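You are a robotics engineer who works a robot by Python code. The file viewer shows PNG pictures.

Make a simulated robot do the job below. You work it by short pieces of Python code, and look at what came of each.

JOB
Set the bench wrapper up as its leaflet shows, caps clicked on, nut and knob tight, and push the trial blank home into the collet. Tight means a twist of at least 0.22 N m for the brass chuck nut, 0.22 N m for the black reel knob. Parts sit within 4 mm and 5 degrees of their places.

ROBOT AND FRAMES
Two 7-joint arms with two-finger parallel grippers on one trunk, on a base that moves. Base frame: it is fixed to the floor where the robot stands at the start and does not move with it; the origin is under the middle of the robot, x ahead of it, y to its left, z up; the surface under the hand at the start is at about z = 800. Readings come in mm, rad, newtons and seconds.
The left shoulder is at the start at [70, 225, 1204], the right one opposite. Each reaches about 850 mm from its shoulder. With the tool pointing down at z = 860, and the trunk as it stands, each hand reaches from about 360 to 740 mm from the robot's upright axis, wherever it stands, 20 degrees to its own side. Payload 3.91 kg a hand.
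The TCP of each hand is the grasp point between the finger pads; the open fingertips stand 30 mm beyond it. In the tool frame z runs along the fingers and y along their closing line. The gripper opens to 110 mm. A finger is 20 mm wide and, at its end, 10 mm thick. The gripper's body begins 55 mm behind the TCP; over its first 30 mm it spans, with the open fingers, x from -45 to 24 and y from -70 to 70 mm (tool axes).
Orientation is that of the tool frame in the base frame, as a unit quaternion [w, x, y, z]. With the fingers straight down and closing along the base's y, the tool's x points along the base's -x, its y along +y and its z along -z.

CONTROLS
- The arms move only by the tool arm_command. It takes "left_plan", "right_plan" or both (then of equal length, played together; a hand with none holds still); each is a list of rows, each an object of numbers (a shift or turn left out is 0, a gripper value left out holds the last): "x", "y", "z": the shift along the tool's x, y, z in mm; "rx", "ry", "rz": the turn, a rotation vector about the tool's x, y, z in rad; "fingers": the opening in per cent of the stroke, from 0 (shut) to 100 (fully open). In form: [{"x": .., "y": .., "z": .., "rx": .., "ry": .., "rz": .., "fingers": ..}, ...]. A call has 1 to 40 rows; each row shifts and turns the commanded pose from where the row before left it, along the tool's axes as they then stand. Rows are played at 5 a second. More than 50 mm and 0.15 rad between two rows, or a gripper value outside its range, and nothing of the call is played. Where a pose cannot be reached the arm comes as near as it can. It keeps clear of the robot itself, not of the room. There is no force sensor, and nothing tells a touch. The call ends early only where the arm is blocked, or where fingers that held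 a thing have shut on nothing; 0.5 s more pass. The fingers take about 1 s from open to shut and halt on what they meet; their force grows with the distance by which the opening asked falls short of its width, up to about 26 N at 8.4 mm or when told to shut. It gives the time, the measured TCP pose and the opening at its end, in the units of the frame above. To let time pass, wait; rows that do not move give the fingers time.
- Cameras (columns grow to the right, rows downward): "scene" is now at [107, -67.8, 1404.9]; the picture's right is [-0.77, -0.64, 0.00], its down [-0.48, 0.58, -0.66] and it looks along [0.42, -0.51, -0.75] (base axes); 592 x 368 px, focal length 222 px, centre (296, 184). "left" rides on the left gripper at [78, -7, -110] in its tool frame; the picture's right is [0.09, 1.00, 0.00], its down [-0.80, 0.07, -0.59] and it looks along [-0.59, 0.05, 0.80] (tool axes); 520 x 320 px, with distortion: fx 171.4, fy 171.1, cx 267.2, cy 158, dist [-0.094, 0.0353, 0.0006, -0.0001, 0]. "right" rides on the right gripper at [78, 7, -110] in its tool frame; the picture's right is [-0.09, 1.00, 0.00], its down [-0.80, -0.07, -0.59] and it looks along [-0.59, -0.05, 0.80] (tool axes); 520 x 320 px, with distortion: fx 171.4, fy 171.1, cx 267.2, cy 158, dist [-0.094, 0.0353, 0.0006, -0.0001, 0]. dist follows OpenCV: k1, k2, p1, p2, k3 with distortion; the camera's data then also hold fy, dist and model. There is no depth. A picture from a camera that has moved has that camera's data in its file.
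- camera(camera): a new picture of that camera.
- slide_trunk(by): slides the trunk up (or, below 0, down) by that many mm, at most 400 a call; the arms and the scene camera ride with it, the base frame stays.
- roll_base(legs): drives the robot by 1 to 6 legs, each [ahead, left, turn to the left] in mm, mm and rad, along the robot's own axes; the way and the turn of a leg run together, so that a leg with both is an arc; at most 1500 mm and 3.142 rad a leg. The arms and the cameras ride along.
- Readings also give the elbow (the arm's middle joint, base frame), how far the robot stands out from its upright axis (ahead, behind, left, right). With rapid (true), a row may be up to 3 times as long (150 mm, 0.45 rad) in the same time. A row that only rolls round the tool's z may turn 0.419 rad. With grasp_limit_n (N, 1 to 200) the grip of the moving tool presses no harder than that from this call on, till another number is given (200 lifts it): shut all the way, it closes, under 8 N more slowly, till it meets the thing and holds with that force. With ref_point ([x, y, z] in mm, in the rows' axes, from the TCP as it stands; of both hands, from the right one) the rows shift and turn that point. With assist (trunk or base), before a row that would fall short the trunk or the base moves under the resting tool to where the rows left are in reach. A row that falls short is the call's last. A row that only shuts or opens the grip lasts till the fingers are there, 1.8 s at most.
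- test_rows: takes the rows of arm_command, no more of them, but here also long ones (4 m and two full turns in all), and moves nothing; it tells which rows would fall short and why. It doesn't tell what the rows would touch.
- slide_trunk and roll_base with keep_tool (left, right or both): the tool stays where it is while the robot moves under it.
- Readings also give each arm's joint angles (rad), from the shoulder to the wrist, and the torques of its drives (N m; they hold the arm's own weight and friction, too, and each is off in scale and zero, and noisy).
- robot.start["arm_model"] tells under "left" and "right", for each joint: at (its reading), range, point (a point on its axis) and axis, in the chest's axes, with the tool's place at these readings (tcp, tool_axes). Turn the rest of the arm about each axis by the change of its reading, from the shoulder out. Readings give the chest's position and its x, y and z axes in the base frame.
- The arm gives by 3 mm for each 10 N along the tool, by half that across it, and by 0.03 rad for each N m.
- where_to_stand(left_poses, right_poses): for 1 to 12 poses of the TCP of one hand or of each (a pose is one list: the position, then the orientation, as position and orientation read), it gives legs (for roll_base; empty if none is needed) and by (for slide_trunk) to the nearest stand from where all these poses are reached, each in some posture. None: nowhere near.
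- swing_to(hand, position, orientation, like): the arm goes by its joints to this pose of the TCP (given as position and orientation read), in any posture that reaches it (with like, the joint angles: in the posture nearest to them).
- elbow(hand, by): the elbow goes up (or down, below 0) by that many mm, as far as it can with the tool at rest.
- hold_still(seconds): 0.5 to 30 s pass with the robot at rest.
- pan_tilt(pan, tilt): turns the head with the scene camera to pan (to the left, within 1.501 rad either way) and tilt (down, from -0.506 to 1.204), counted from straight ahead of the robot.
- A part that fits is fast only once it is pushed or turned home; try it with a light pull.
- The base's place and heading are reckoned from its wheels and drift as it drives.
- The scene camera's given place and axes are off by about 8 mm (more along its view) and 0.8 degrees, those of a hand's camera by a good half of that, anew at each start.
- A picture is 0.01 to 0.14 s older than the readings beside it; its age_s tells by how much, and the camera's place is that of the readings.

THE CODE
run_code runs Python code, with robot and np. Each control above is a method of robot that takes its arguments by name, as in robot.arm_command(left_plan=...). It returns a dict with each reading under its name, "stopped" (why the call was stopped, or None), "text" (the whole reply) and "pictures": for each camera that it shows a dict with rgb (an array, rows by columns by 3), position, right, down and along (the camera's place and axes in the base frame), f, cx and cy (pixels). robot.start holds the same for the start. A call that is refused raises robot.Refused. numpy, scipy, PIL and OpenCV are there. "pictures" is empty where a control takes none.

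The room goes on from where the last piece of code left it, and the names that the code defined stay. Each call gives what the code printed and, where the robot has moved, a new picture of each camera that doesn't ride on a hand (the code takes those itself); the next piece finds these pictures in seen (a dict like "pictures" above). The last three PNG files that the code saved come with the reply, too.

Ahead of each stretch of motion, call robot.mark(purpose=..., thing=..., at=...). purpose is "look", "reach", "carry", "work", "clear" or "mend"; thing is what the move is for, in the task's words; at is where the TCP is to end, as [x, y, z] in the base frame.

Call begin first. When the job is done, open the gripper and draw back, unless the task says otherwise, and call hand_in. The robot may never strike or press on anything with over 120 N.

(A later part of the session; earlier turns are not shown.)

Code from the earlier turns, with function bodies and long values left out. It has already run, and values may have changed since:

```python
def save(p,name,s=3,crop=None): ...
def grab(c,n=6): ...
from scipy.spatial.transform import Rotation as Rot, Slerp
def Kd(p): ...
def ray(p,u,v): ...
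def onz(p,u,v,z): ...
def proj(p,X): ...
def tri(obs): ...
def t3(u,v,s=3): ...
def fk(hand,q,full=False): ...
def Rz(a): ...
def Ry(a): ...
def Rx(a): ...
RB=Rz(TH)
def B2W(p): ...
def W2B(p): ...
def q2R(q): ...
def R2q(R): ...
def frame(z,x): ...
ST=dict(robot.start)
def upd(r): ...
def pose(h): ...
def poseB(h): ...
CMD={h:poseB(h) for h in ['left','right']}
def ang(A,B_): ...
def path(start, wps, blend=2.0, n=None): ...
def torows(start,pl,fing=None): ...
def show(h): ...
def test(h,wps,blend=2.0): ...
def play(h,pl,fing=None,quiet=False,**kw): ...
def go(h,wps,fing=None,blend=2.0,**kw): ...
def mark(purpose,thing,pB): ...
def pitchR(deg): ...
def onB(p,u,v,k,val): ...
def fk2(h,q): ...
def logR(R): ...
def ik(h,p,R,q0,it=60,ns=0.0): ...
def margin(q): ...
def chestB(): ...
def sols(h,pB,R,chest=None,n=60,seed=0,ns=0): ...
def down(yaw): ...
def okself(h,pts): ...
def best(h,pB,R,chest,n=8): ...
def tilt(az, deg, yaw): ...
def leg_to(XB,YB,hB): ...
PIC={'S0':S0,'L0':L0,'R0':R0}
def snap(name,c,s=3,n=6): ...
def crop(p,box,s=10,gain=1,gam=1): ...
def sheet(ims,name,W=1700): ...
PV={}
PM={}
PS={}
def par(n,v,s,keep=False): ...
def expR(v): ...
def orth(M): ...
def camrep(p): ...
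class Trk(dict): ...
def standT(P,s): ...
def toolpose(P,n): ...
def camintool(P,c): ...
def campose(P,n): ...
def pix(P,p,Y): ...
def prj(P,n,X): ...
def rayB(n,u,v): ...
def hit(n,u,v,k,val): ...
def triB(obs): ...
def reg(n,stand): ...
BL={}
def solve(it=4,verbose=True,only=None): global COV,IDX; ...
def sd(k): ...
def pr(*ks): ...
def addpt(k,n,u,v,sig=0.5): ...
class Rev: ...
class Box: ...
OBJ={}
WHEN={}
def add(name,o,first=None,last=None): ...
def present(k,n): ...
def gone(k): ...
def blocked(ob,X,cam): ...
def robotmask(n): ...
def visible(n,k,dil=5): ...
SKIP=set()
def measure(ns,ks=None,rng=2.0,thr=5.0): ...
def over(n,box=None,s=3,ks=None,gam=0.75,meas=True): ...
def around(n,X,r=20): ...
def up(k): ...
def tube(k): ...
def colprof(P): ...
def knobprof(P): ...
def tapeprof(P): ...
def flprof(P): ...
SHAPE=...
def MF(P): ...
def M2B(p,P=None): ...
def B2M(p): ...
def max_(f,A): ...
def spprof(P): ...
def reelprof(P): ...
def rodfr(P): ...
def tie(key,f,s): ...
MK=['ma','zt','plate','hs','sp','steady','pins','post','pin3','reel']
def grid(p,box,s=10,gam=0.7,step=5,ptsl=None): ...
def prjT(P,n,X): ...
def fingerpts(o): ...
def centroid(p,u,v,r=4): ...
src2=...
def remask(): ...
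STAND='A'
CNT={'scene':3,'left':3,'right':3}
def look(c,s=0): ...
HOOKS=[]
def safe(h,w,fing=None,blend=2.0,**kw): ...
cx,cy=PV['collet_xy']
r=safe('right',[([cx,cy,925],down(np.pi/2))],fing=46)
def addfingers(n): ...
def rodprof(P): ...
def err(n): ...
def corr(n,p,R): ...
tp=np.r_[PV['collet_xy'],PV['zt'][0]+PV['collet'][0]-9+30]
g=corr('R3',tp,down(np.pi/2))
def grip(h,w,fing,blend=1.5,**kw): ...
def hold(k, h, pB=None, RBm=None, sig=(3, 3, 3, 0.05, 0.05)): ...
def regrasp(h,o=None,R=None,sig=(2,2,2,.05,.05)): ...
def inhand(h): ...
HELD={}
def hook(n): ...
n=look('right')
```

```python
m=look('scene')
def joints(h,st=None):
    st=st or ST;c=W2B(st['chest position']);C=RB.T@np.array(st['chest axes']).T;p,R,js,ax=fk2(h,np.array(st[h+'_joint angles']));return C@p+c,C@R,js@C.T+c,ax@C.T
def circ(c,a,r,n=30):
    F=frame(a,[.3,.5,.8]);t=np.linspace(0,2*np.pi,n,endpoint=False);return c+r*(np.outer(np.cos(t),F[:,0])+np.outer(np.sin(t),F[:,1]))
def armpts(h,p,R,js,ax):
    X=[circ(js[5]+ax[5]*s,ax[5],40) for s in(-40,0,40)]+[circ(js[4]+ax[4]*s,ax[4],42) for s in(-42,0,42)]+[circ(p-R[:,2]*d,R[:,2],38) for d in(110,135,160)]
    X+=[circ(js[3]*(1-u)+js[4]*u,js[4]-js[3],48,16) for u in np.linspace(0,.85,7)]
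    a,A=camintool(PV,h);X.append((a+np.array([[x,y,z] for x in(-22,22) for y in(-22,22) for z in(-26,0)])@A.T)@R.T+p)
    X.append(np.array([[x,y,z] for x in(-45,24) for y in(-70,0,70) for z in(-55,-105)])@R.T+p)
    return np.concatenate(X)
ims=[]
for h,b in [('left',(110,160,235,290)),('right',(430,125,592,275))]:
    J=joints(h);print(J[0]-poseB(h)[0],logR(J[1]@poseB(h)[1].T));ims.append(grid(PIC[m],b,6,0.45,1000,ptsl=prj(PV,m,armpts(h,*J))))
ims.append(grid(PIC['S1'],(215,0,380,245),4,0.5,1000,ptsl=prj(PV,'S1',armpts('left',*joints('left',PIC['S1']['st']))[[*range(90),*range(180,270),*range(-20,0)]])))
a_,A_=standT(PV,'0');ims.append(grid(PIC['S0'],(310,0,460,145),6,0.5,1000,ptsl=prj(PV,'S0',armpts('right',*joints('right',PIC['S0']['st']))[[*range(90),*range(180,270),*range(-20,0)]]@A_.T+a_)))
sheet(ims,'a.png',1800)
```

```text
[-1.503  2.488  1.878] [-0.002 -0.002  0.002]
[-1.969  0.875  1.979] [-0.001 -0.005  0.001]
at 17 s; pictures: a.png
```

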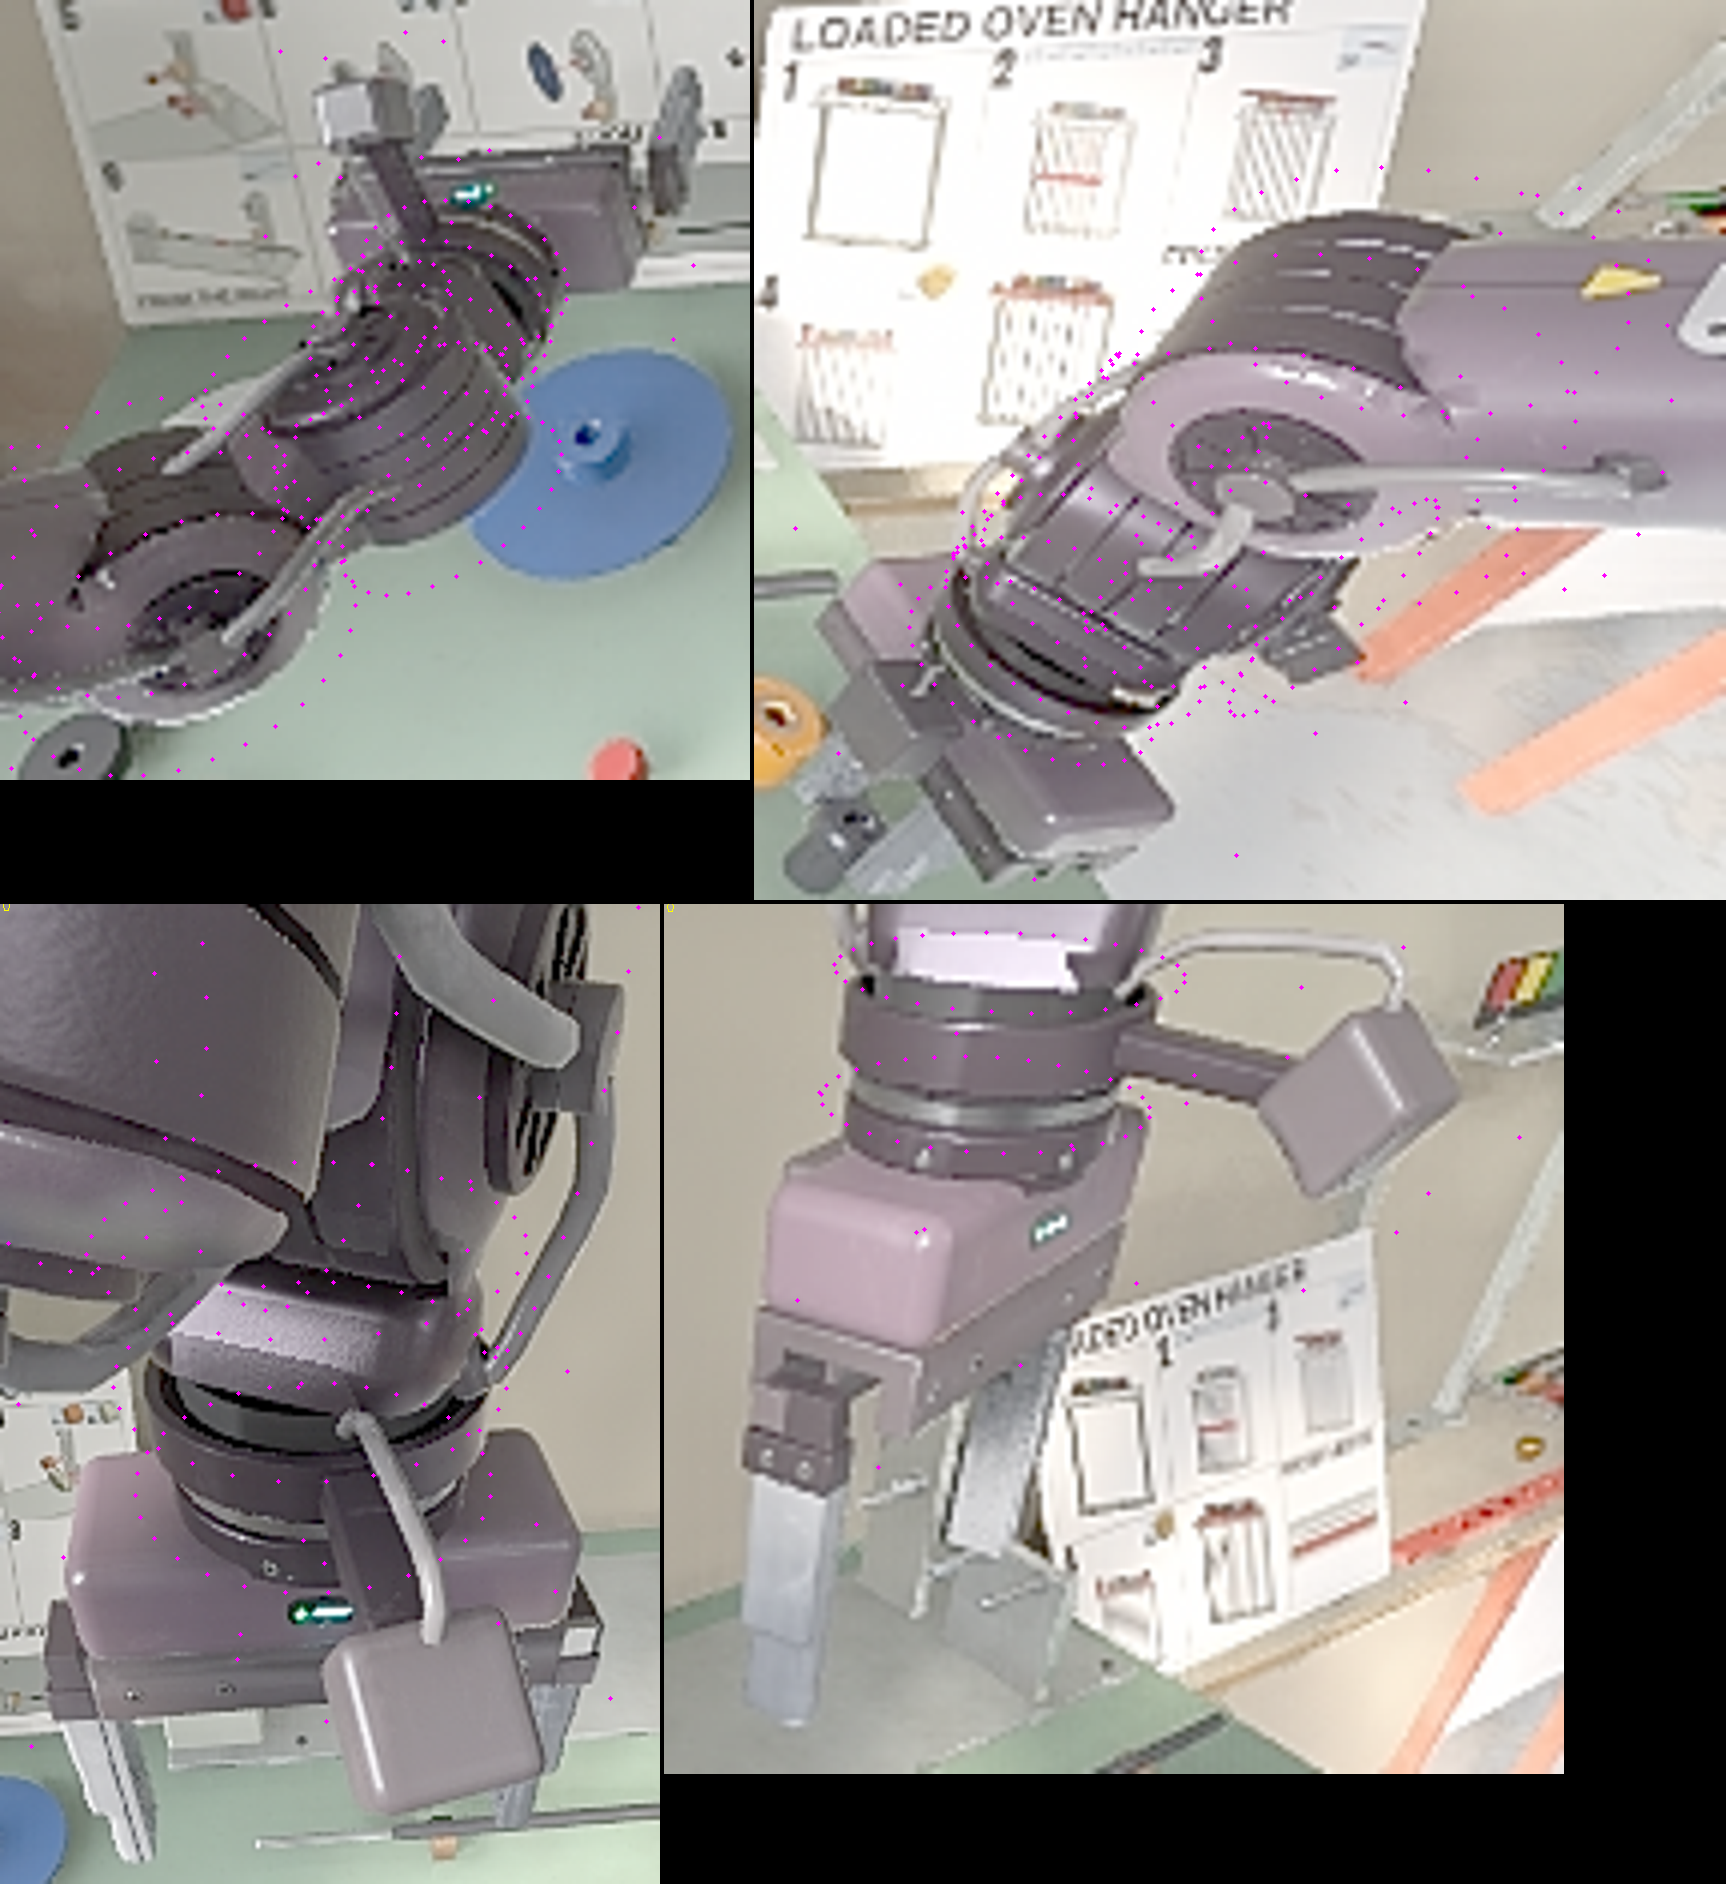

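```python
def armparts(h,p,R,js,ax,op):
    a,A=camintool(PV,h);o=op/2+1
    return {'wrist':np.concatenate([circ(js[5]+ax[5]*s,ax[5],37,14) for s in(-36,0,36)]+[circ(js[4]+ax[4]*s,ax[4],39,14) for s in(-38,0,38)]+[circ(p-R[:,2]*d,R[:,2],36,14) for d in(110,135,160)]),
    'fore':np.concatenate([circ(js[3]*(1-u)+js[4]*u,js[4]-js[3],55-15*u,10) for u in np.linspace(0,.85,7)]),
    'cam':(a+np.array([[x,y,z] for x in(-16,16) for y in(-16,16) for z in(-24,0)])@A.T)@R.T+p,
    'body':np.array([[x,y,z] for x in(-45,-10,24) for y in np.linspace(-70,70,9) for z in(-55,-80,-105)])@R.T+p,
    'fing':np.array([[x,s*(o+y),z] for x in(-10,0,10) for s in(1,-1) for y,z in[(0,30),(10,30),(10,15),(18,2),(18,-20),(20,-40)]])@R.T+p}
def sdist(ob,X):
    o,R=ob.fr(PV);L=(X-o)@R
    if isinstance(ob,Box):
        lo,hi=ob.bounds();d=np.maximum(lo-L,L-hi);return (np.linalg.norm(np.maximum(d,0),axis=1)+np.minimum(d.max(1),0)).min()
    pf=np.array(ob.prof(PV),float);r=np.hypot(L[:,0],L[:,1]);m=1e9
    for (h0,r0),(h1,r1) in zip(pf[:-1],pf[1:]):
        if h1>h0:
            d=np.c_[np.maximum(h0-L[:,2],L[:,2]-h1),r-max(r0,r1)];m=min(m,(np.linalg.norm(np.maximum(d,0),axis=1)+np.minimum(d.max(1),0)).min())
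    return m
def clear(h,w,op=None,blend=2.0,start=None,q=None,chest=None,lim=40,ns=0):
    pl=path(start or CMD[h],w,blend);q=np.array(ST[h+'_joint angles'] if q is None else q);c,C=chest or chestB();op=ST[h+'_opening'] if op is None else op;res={};a,A=standT(PV,STAND);mm=(9,0,0)
    for i,(p,R) in enumerate(pl):
        q,ok=ik(h,C.T@(p-c),C.T@R,q,it=12 if ns else 60,ns=ns)
        if not ok: print('ik fails at',i,q.round(2))
        mm=min(mm,(round(margin(q).min(),2),i,int(margin(q).argmin())+1))
        _,_,js,ax=fk2(h,q);parts=armparts(h,p,R,js@C.T+c,ax@C.T,op)
        if h in HELD:
            g,G=inhand(h);pf=np.array(SHAPE[HELD[h]['k']][0](PV));parts['part']=np.concatenate([circ(p+R@(g+G[:,2]*hh),R@G[:,2],rr,12) for hh,rr in pf])
        for k,ob in OBJ.items():
            if WHEN[k][1]<1e8: continue
            for nme,X in parts.items():
                d=sdist(ob,X@A.T+a)
                if d<res.get((nme,k),(lim,))[0]: res[(nme,k)]=(round(float(d),1),i)
    print(len(pl),'rows; end q',q.round(2),'least margin',mm,'\n  ',{'%s-%s'%k:v for k,v in sorted(res.items(),key=lambda x:x[1])});return q
def RM(): return MF(PV)[1]
def spR(roll): return RM()@frame([0,1,0],[0,0,1])@Rz(roll)   # roll 0: camera up; +90 deg: camera on the far side
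zs=PV['sp'][0];p0=CMD['right'][0]
Rend=spR(np.pi/2);Rmid=Slerp([0,1],Rot.from_matrix([CMD['right'][1],Rend]))(0.6).as_matrix()
w=[(p0+[0,0,55],None,25),([520,-560,965],Rmid),(M2B([-50,-45-66-22,zs+22]),Rend)]
clear('right',w);test('right',w)
```

```text
ik fails at 14 [-1.15  2.12  0.39  1.69  0.49  0.7   0.13]
ik fails at 15 [-1.15  2.41  0.2   1.48  1.07  0.62  0.41]
ik fails at 16 [-1.15  2.56  0.13  1.28  1.38  0.53  0.53]
ik fails at 17 [-1.15  2.57  0.24  1.15  1.47  0.57  0.55]
ik fails at 18 [-1.15  2.57  0.36  1.09  1.47  0.63  0.54]
ik fails at 19 [-1.15  2.57  0.41  1.07  1.47  0.66  0.53]
20 rows; end q [-1.15  2.57  0.41  1.07  1.47  0.66  0.53] least margin (np.float64(0.0), 14, 1) 
   {'part-table': (5.3, 0), 'fing-orange': (16.3, 0), 'part-orange': (26.4, 0), 'part-white2': (33.3, 5), 'part-spindle': (36.2, 19)}
20 every row is in reach
at 17 s; pictures: scene
```

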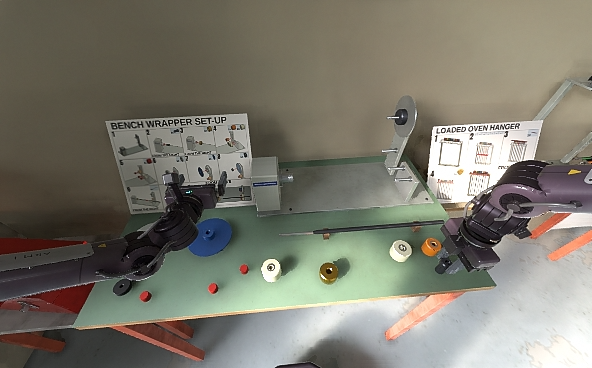

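```python
for q,pts in sols('right',w[2][0],w[2][1],n=60): print(q.round(2),margin(q).min().round(2),pts[3].round(),pts[4].round())
print()
for q,pts in sols('right',w[1][0],w[1][1],n=60): print(q.round(2),margin(q).min().round(2),pts[3].round(),pts[4].round())
w2=w+[(M2B([0,-45-66-8,zs]),Rend),(M2B([0,-45-30,zs]),Rend)]
test('right',w2)
clear('right',w2,ns=0.5)
```

```text
[ 1.04  0.41 -1.83  0.44  1.47  1.33  0.83] 0.0 [ 354. -651. 1057.] [ 585. -664.  890.]
[ 1.12  0.52 -1.96  0.65  1.28  1.22  0.61] 0.19 [ 352. -681. 1079.] [ 577. -673.  903.]
[ 1.06  0.6  -1.2   0.81 -1.04  1.21 -1.3 ] 0.43 [ 341. -703. 1085.] [ 616. -673. 1012.]
[ 1.08  0.54 -1.17  0.71 -1.21  1.21 -1.47] 0.25 [ 351. -688. 1086.] [ 627. -674. 1014.]
[ 1.05  0.68 -1.3   0.95 -0.69  1.24 -1.  ] 0.77 [ 328. -723. 1088.] [ 596. -671. 1003.]
[ 1.15  0.58 -1.95  0.78  1.1   1.21  0.43] 0.37 [ 347. -699. 1091.] [ 570. -673.  914.]
[ 1.06  0.71 -1.37  1.   -0.5   1.25 -0.85] 0.76 [ 324. -730. 1091.] [ 588. -670.  997.]
[ 1.14  0.45 -1.23  0.51 -1.42  1.26 -1.69] 0.05 [ 369. -662. 1095.] [ 643. -670. 1015.]
[ 1.09  0.74 -1.48  1.04 -0.2   1.26 -0.62] 0.75 [ 322. -736. 1096.] [ 576. -670.  985.]
[ 1.16  0.63 -1.91  0.86  0.93  1.22  0.28] 0.54 [ 342. -710. 1097.] [ 567. -672.  924.]
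[ 1.1   0.74 -1.56  1.05 -0.02  1.26 -0.48] 0.75 [ 322. -737. 1099.] [ 571. -670.  976.]
[ 1.12  0.74 -1.65  1.04  0.19  1.26 -0.32] 0.75 [ 324. -736. 1102.] [ 567. -670.  966.]
[ 1.15  0.7  -1.8   0.98  0.59  1.24 -0.  ] 0.77 [ 332. -727. 1103.] [ 563. -671.  944.]

[ 0.17  0.82  0.13  1.82 -1.43  0.14 -0.54] 0.04 [ 166. -770. 1008.] [ 431. -759. 1115.]
[ 0.14  0.99  0.01  1.85 -1.24  0.26 -0.48] 0.22 [ 155. -800. 1045.] [ 427. -752. 1119.]
[ 0.2   1.28 -0.28  1.9  -0.88  0.42 -0.33] 0.59 [ 150. -835. 1120.] [ 420. -742. 1122.]
[ 0.32  1.37 -0.47  1.92 -0.76  0.46 -0.28] 0.6 [ 151. -841. 1145.] [ 417. -740. 1121.]
[ 0.67  1.45 -0.89  1.93 -0.62  0.49 -0.22] 0.58 [ 155. -845. 1172.] [ 415. -738. 1121.]
[ 0.84  1.46 -1.08  1.93 -0.59  0.5  -0.2 ] 0.58 [ 156. -845. 1179.] [ 414. -737. 1120.]
[ 1.27  1.48 -1.55  1.94 -0.52  0.51 -0.17] 0.57 [ 159. -846. 1191.] [ 413. -737. 1120.]
[ 1.5   1.48 -1.79  1.94 -0.49  0.52 -0.16] 0.57 [ 160. -846. 1197.] [ 412. -736. 1119.]
[ 1.64  1.47 -1.94  1.94 -0.47  0.52 -0.15] 0.57 [ 161. -846. 1201.] [ 412. -736. 1119.]
[ 1.96  1.45 -2.29  1.95 -0.41  0.53 -0.12] 0.27 [ 164. -845. 1212.] [ 411. -736. 1118.]
[-1.15  1.69  0.82  1.95 -0.41  0.53 -0.12] 0.0 [ 165. -845. 1213.] [ 411. -736. 1119.]
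[-0.96  1.72  0.6   1.95 -0.35  0.54 -0.09] 0.19 [ 168. -844. 1223.] [ 410. -736. 1118.]
[ 2.2   1.42 -2.57  1.95 -0.34  0.54 -0.09] 0.0 [ 168. -844. 1224.] [ 410. -736. 1118.]
[2.15 0.22 2.57 1.82 1.41 0.15 0.68] 0.0 [ 366. -624. 1348.] [ 424. -763. 1105.]
[-0.79  2.57 -0.32  1.9   0.93  0.4   0.5 ] 0.0 [ 303. -717. 1365.] [ 409. -752. 1102.]
22 every row is in reach
22 rows; end q [ 1.13  0.39 -1.49  0.59 -0.33  1.35 -0.74] least margin (np.float64(0.4), 5, 4) 
   {'part-spindle': (-10.3, 20), 'fing-spindle': (0.0, 21), 'part-table': (5.5, 0), 'part-hs': (8.7, 21), 'fing-orange': (16.4, 0), 'part-orange': (26.5, 0), 'wrist-pin1': (26.9, 18), 'part-white2': (33.3, 5)}
at 17 s; pictures: scene
```

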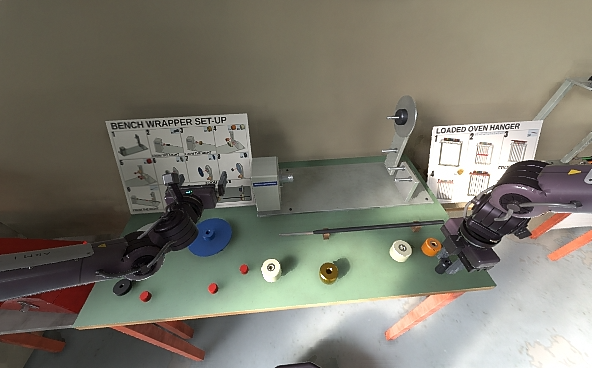

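```python
mark('carry','collet',M2B([0,-75,zs]))
r=safe('right',w)
n=look('right');m=look('scene')
sheet([over(n,None,3)],'a.png')
sheet([crop(PIC[n],(170,0,350,130),9,1,.75)],'b.png')
```

```text
STOPPED: stopped in row 19 (right hand): the held thing left the tool; the commanded pose is now the measured one
time_s: 21.9
left_position: [585.9, -302.9, 965.1]
left_orientation: [0.097, 0.768, -0.119, 0.622]
left_opening: 109.8
left_joint angles: [1.456, 0.986, -2.166, 1.937, 0.675, -0.888, -1.785]
left_joint torques: [13.91, 0.74, 8.28, 0.72, 1.66, 0.23, 0.14]
left_elbow: [318.7, 45.8, 1175.5]
right_position: [444.5, -638.1, 946.2]
right_orientation: [-0.673, 0.714, -0.165, 0.105]
right_opening: 0.0
right_joint angles: [0.871, 0.737, -0.909, 1.086, -1.059, 0.958, -1.168]
right_joint torques: [17.07, 3.79, 7.11, 4.29, 0.52, 0.89, -0.05]
right_elbow: [58.3, -794.5, 1064.0]
right joints allow a turn about the tool's z of: [4.363, -3.665]
trunk travel left (down, up): [-700.0, 240.0]
robot x, y, heading: [-57.5, -324.3, -0.31]
stands out: [670.0, 265.0, 544.0, 492.0]
chest position: [-55.1, -323.3, 1204.7]
chest axes: [[0.9528, -0.3035, -0.0045], [0.3035, 0.9528, 0.0], [0.0043, -0.0014, 1.0]]
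head pan, tilt: [-0.099, 0.801]
stopped in row 19 (right hand): the held thing left the tool; the commanded pose is now the measured one
right t 21.9 B [ 617.5 -472.7  946.2] err [0. 0. 0.] rot err [0. 0. 0.] open 0.0 
  q [0.871, 0.737, -0.909, 1.086, -1.059, 0.958, -1.168] tau [17.07, 3.79, 7.11, 4.29, 0.52, 0.89, -0.05] chest [-55.1, -323.3, 1204.7]
at 23 s; pictures: scene, a.png, b.png
```

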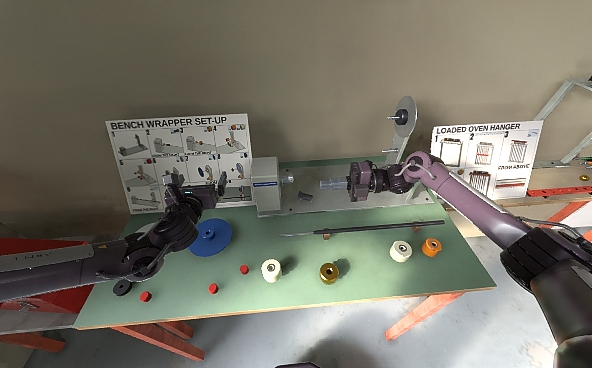

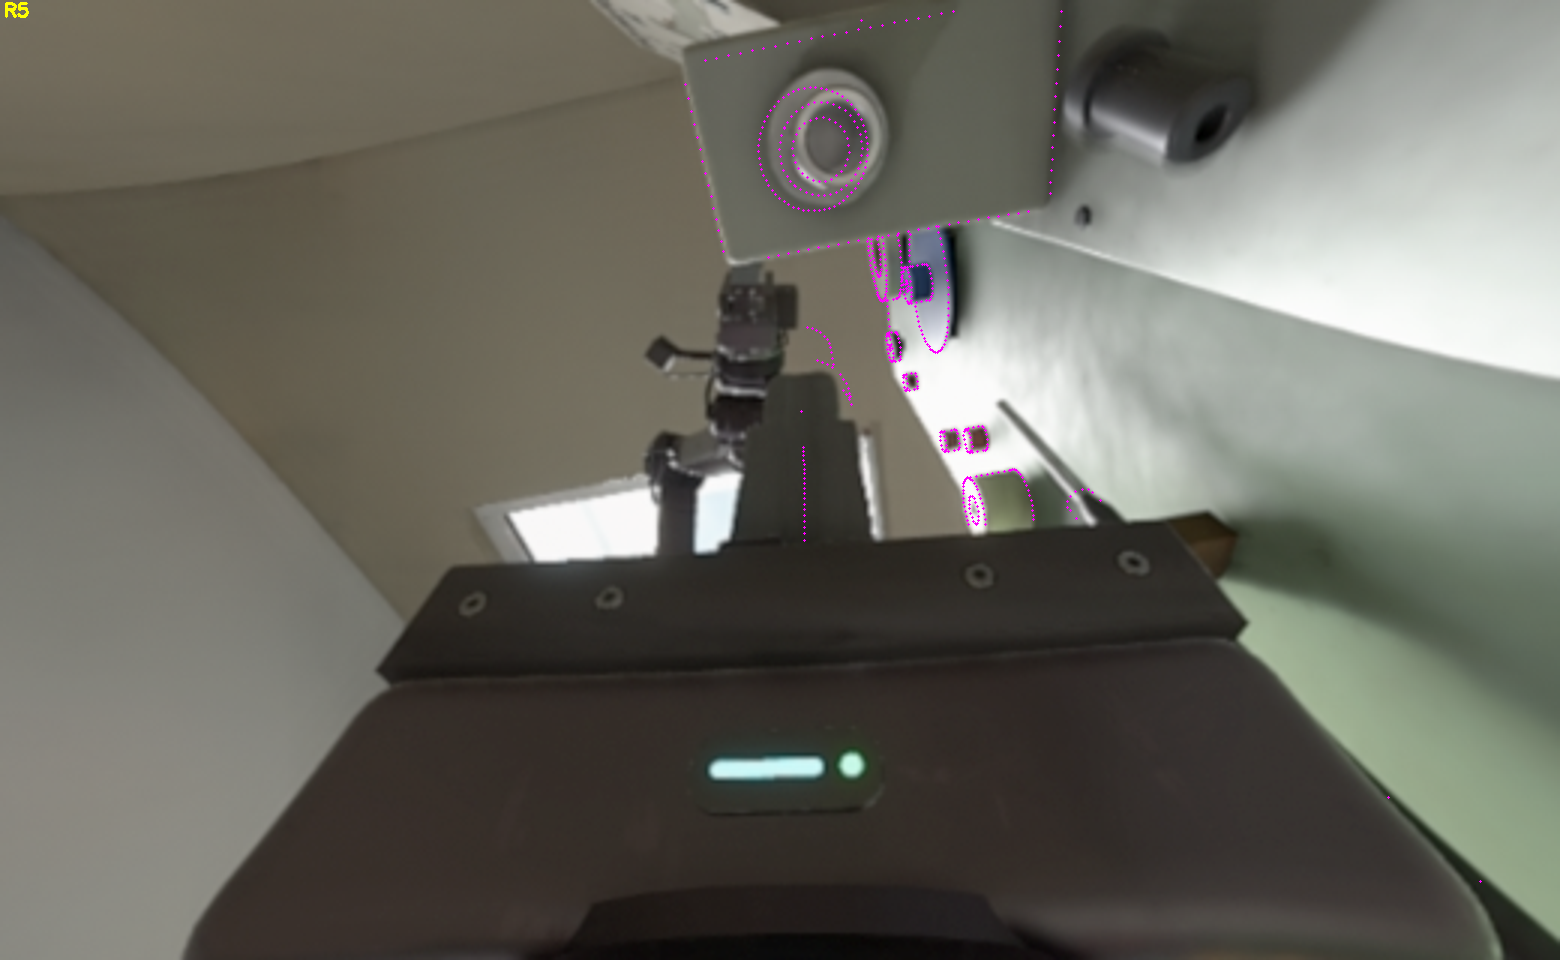

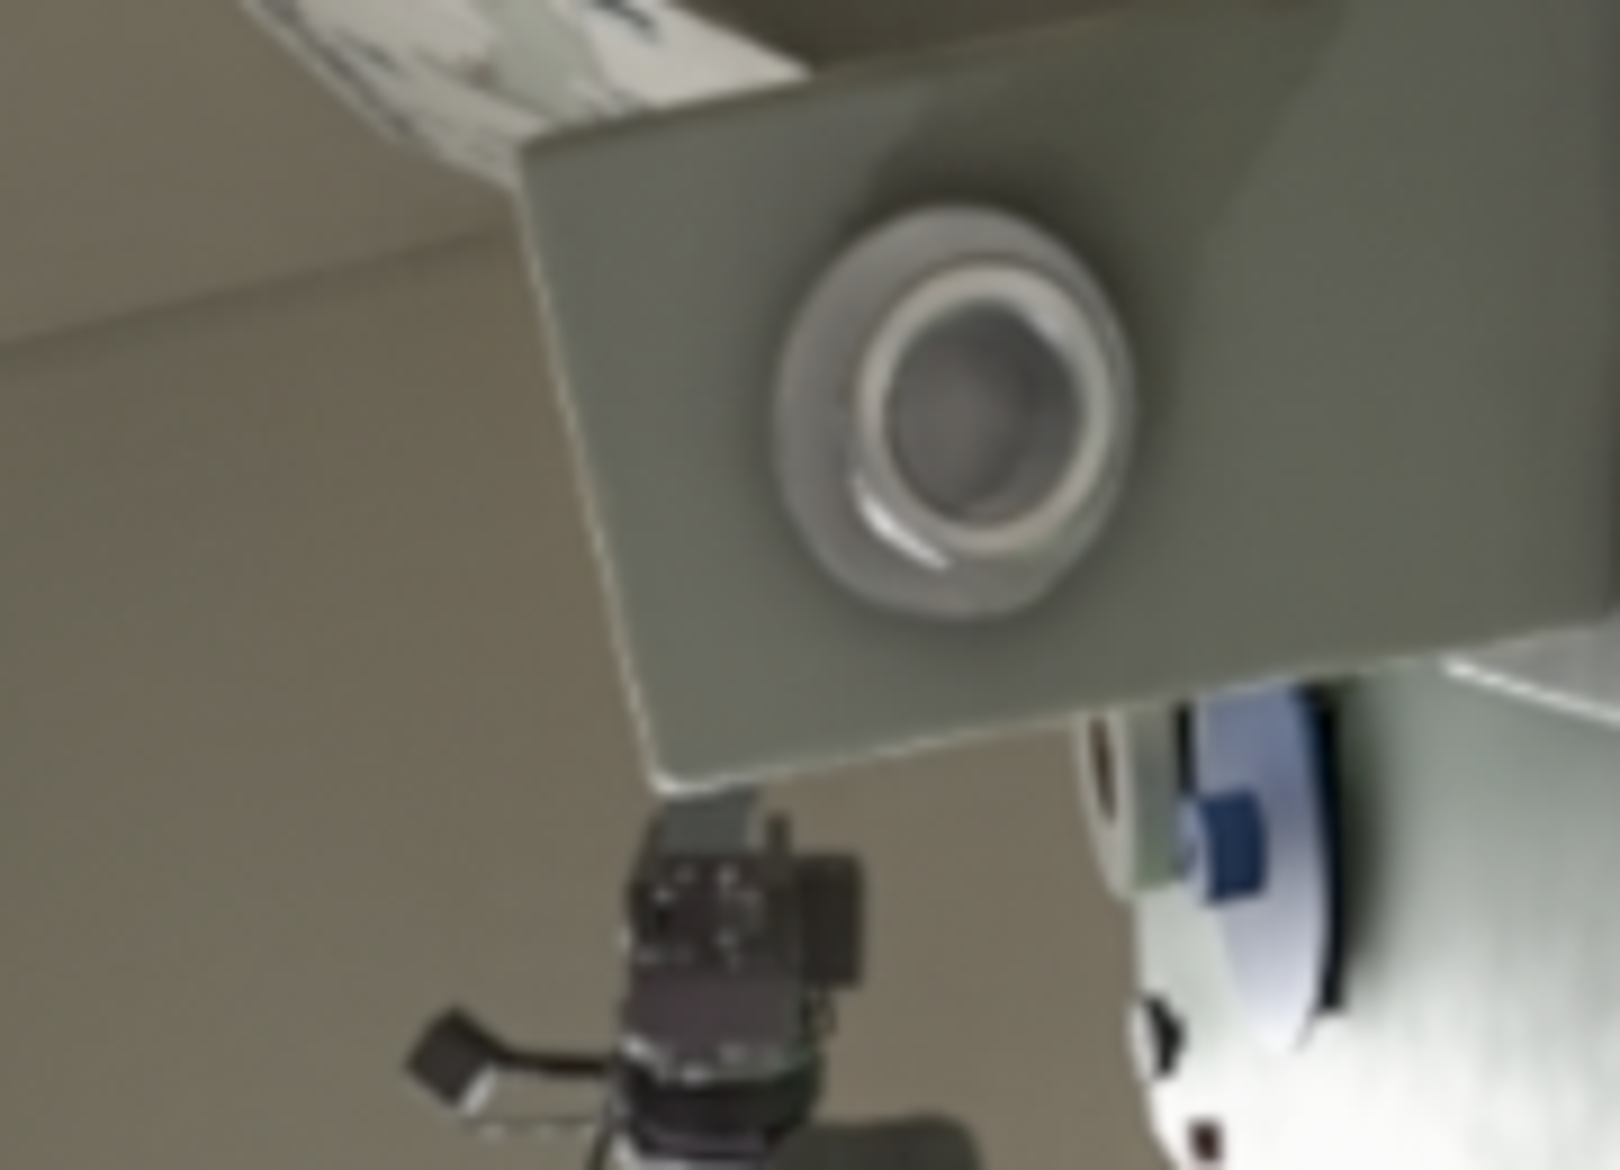

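```python
HELD.pop('right');
for k in ['h_R5','f+R5','f-R5']: OBJ.pop(k);WHEN.pop(k)
print(n,m)
n2=look('right');m2=look('scene')
for k in ['f+'+n2,'f-'+n2]: OBJ.pop(k);WHEN.pop(k)
sheet([crop(PIC[x],(245,150,450,290),4,1,.8) for x in ['S4',m,m2]],'a.png',1700)
sheet([over(n2,None,3)],'b.png')
print(PIC[n]['position'],PIC[n2]['position'])
```

```text
R5 S5
[ 475.  -768.6  942.1] [ 475.  -768.6  942.1]
at 23 s; pictures: a.png, b.png
```

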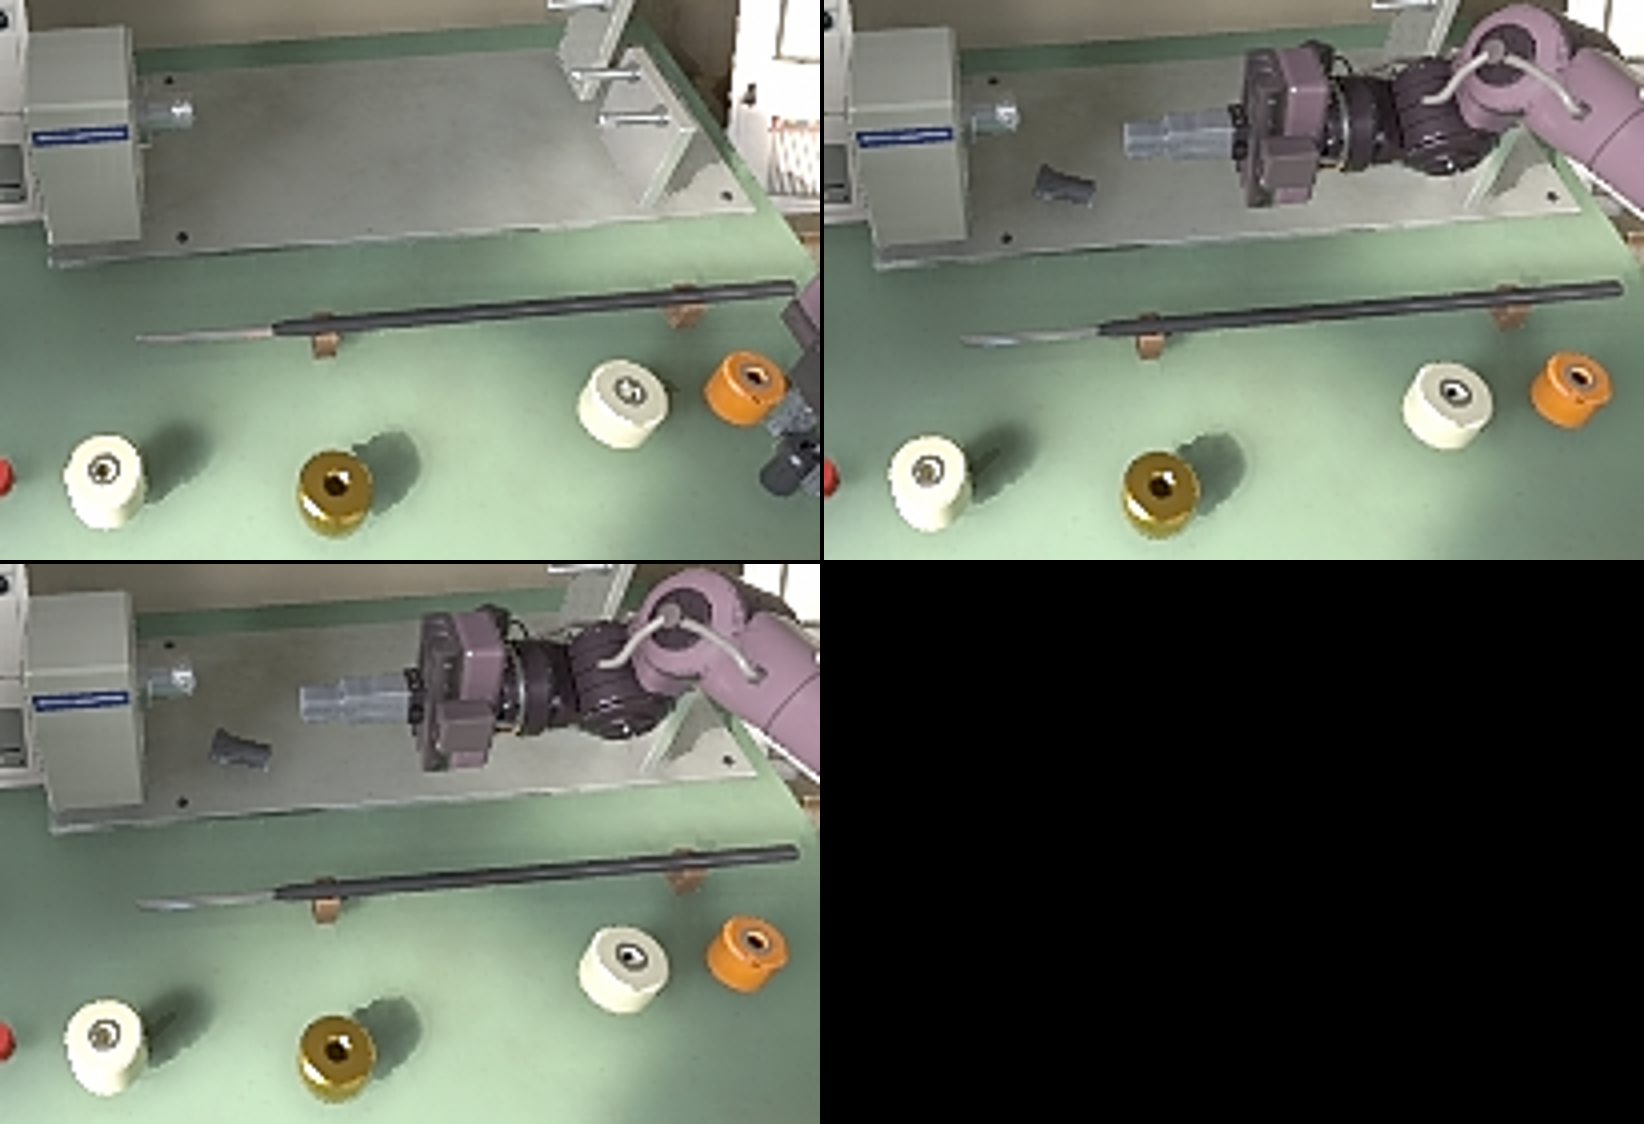

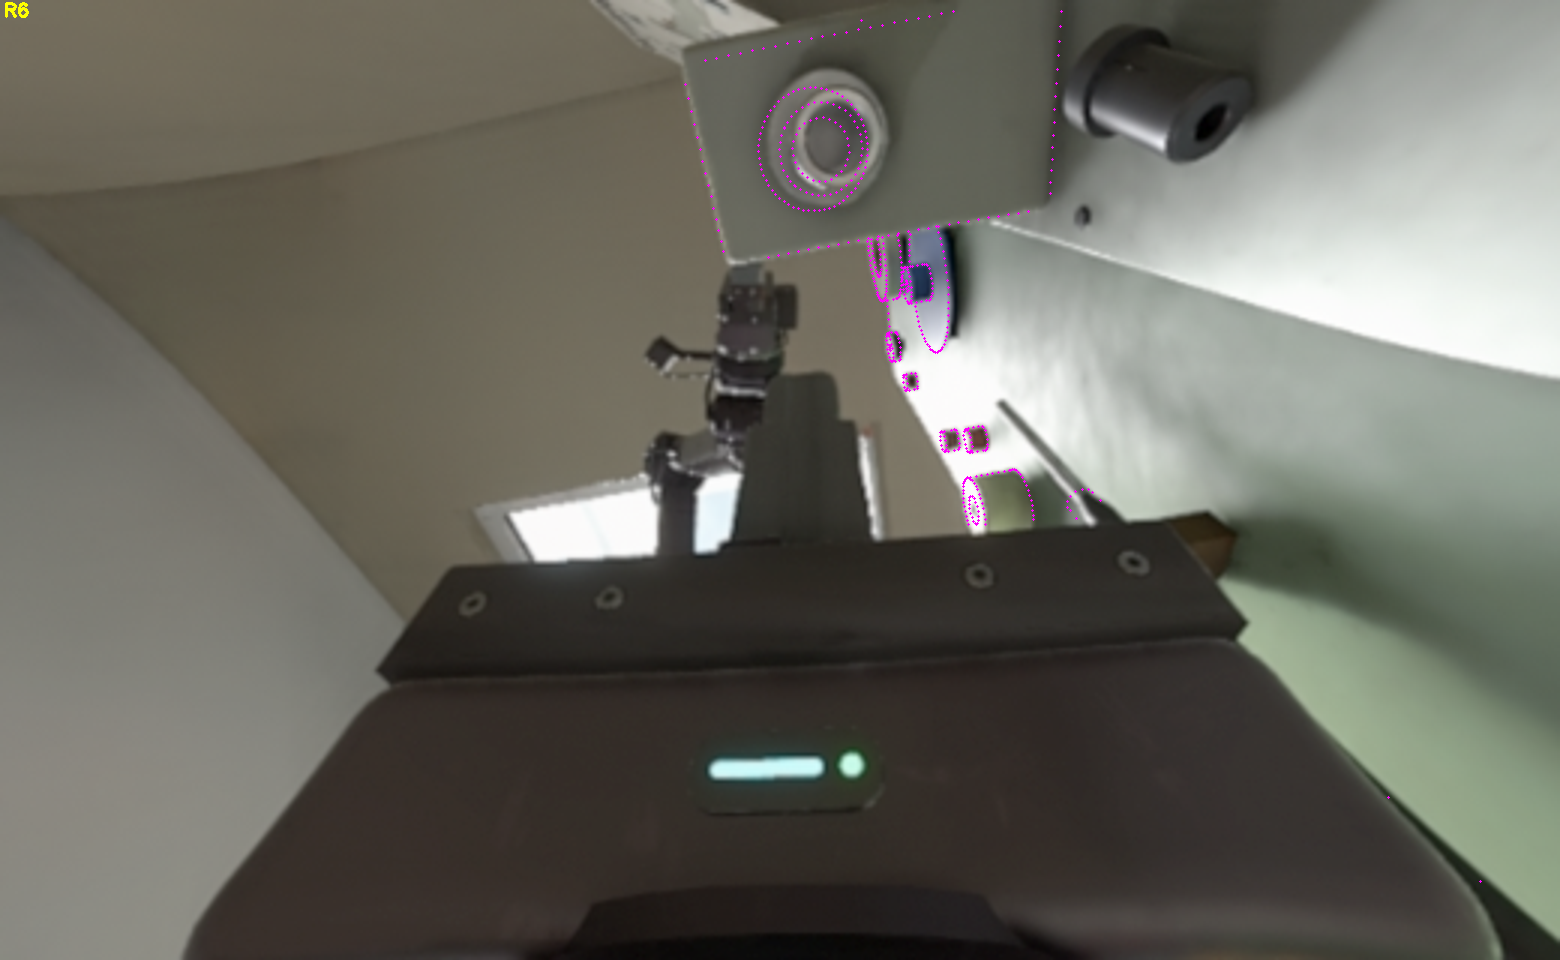

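```python
par('collet',[46,11,14.3,9,4],[2,1,1,2,1])
def colprof(P): L,r,R_,hl,b=P['collet'];return [(0,b),(0,r),(L-hl,r),(L-hl,R_),(L,R_),(L,b)]
SHAPE['collet']=(colprof,[0,1,3,4,5],[1,3]);
for k in ['collet','h_R4']: OBJ[k].prof,OBJ[k].rims,OBJ[k].sils=SHAPE['collet']
tip=triB([('R6',*t3(1212,120)),('S6',245+270/4,150+(760-564)/4)]);hd=hit('S6',245+213/4,150+(745-564)/4,2,826);print(tip,hd)
d=hd-tip[0];par('cl',np.r_[tip[0],np.arctan2(d[1],d[0]),0.08],[5,5,5,.3,.05])
def clfr(P): c=P['cl'];return c[:3],frame([np.cos(c[3])*np.cos(c[4]),np.sin(c[3])*np.cos(c[4]),np.sin(c[4])],[0,0,1])
add('collet2',Rev(clfr,*SHAPE['collet']),list(PIC).index('R6'))
c0=B2M(hit('R6',170+983/9-.5,412/9-.5,1,-369));print(c0)
PV['ma'][0]+=c0[0];PV['plate'][:2]-=c0[0];PM['plate'][:2]-=c0[0];PV['hs'][0]+=c0[0];PM['hs'][0]=45
par('sp',[c0[2],24,8,16.5,45,11.7],[6,3,3,3,5,2])
addpt('hole1','R6',*t3(1083,215),1.0);addpt('hole2','R3',*t3(160,153),2.0)
ACT=[k for k in PIC if k not in('R5','S5')]
for k in PIC:
    if k[0]=='S': SKIP|={(k,x) for x in['spindle','pin1','pin2','pin3']}
for rg in (4,3,2,1.5,1.5): measure(ACT if rg<3.5 else ['R6','S6'],rng=rg);solve(2)
pr(*MK,'cl','collet','he_right','n_R6')
sheet([over('R6',(220,0,430,95),8),over('S6',(250,150,325,215),12),over('R4',(230,90,310,165),10)],'a.png',1800)
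```

```text
(array([ 675.331, -434.296,  819.776]), [2.0, 2.0]) [ 689.755 -387.834  826.   ]
[  3.256 -44.793 914.772]
n 8986 median |r| 0.205 rms 0.584
n 9803 median |r| 0.203 rms 0.675
n 9833 median |r| 0.192 rms 0.49
n 9739 median |r| 0.187 rms 0.404
n 9716 median |r| 0.186 rms 0.398
ma [ 688.8579 -323.4107   -0.009 ] +- [0.5027 0.9245 0.0015]
zt [801.83] +- [0.54]
plate [ -55.37  163.12 -521.86   77.99    8.79] +- [0.53 1.21 1.13 8.   0.69]
hs [ 43.32  73.56 970.28] +- [0.62 1.17 0.78]
sp [914.77  25.81   8.76  15.7   43.58  12.51] +- [0.6  0.3  2.66 0.21 2.46 0.17]
steady [  50.4602 -423.477    12.1625  920.5712] +- [0.8599 0.9926 0.4625 1.5112]
pins [  26.72  897.51 -369.21    2.87] +- [0.34 0.61 0.99 0.2 ]
post [ 116.05   31.64 -424.66   12.91 1063.13] +- [2.66 1.26 1.96 1.26 4.2 ]
pin3 [  97.7   918.67 -367.66] +- [4.35 3.6  3.33]
reel [ 114.02 1038.01 -414.36   65.32    3.     24.06   17.29 -358.32    3.  ] +- [2.77 1.62 2.11 0.37 1.   0.19 0.29 2.61 0.7 ]
cl [ 675.87 -431.67  820.85    1.22    0.13] +- [0.5  0.64 0.66 0.01 0.01]
collet [45.93 10.39 14.16  9.84  4.14] +- [0.27 0.08 0.06 0.25 0.1 ]
he_right [-1.904  -0.3973 -0.2124 -0.005  -0.0034  0.0049] +- [0.355  0.1375 0.5289 0.0014 0.001  0.0008]
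n_R6 [-0.2961  0.3345 -0.0113  0.0009 -0.0009  0.001 ] +- [0.5093 0.5386 0.5078 0.001  0.0013 0.0012]
at 23 s; pictures: a.png
```

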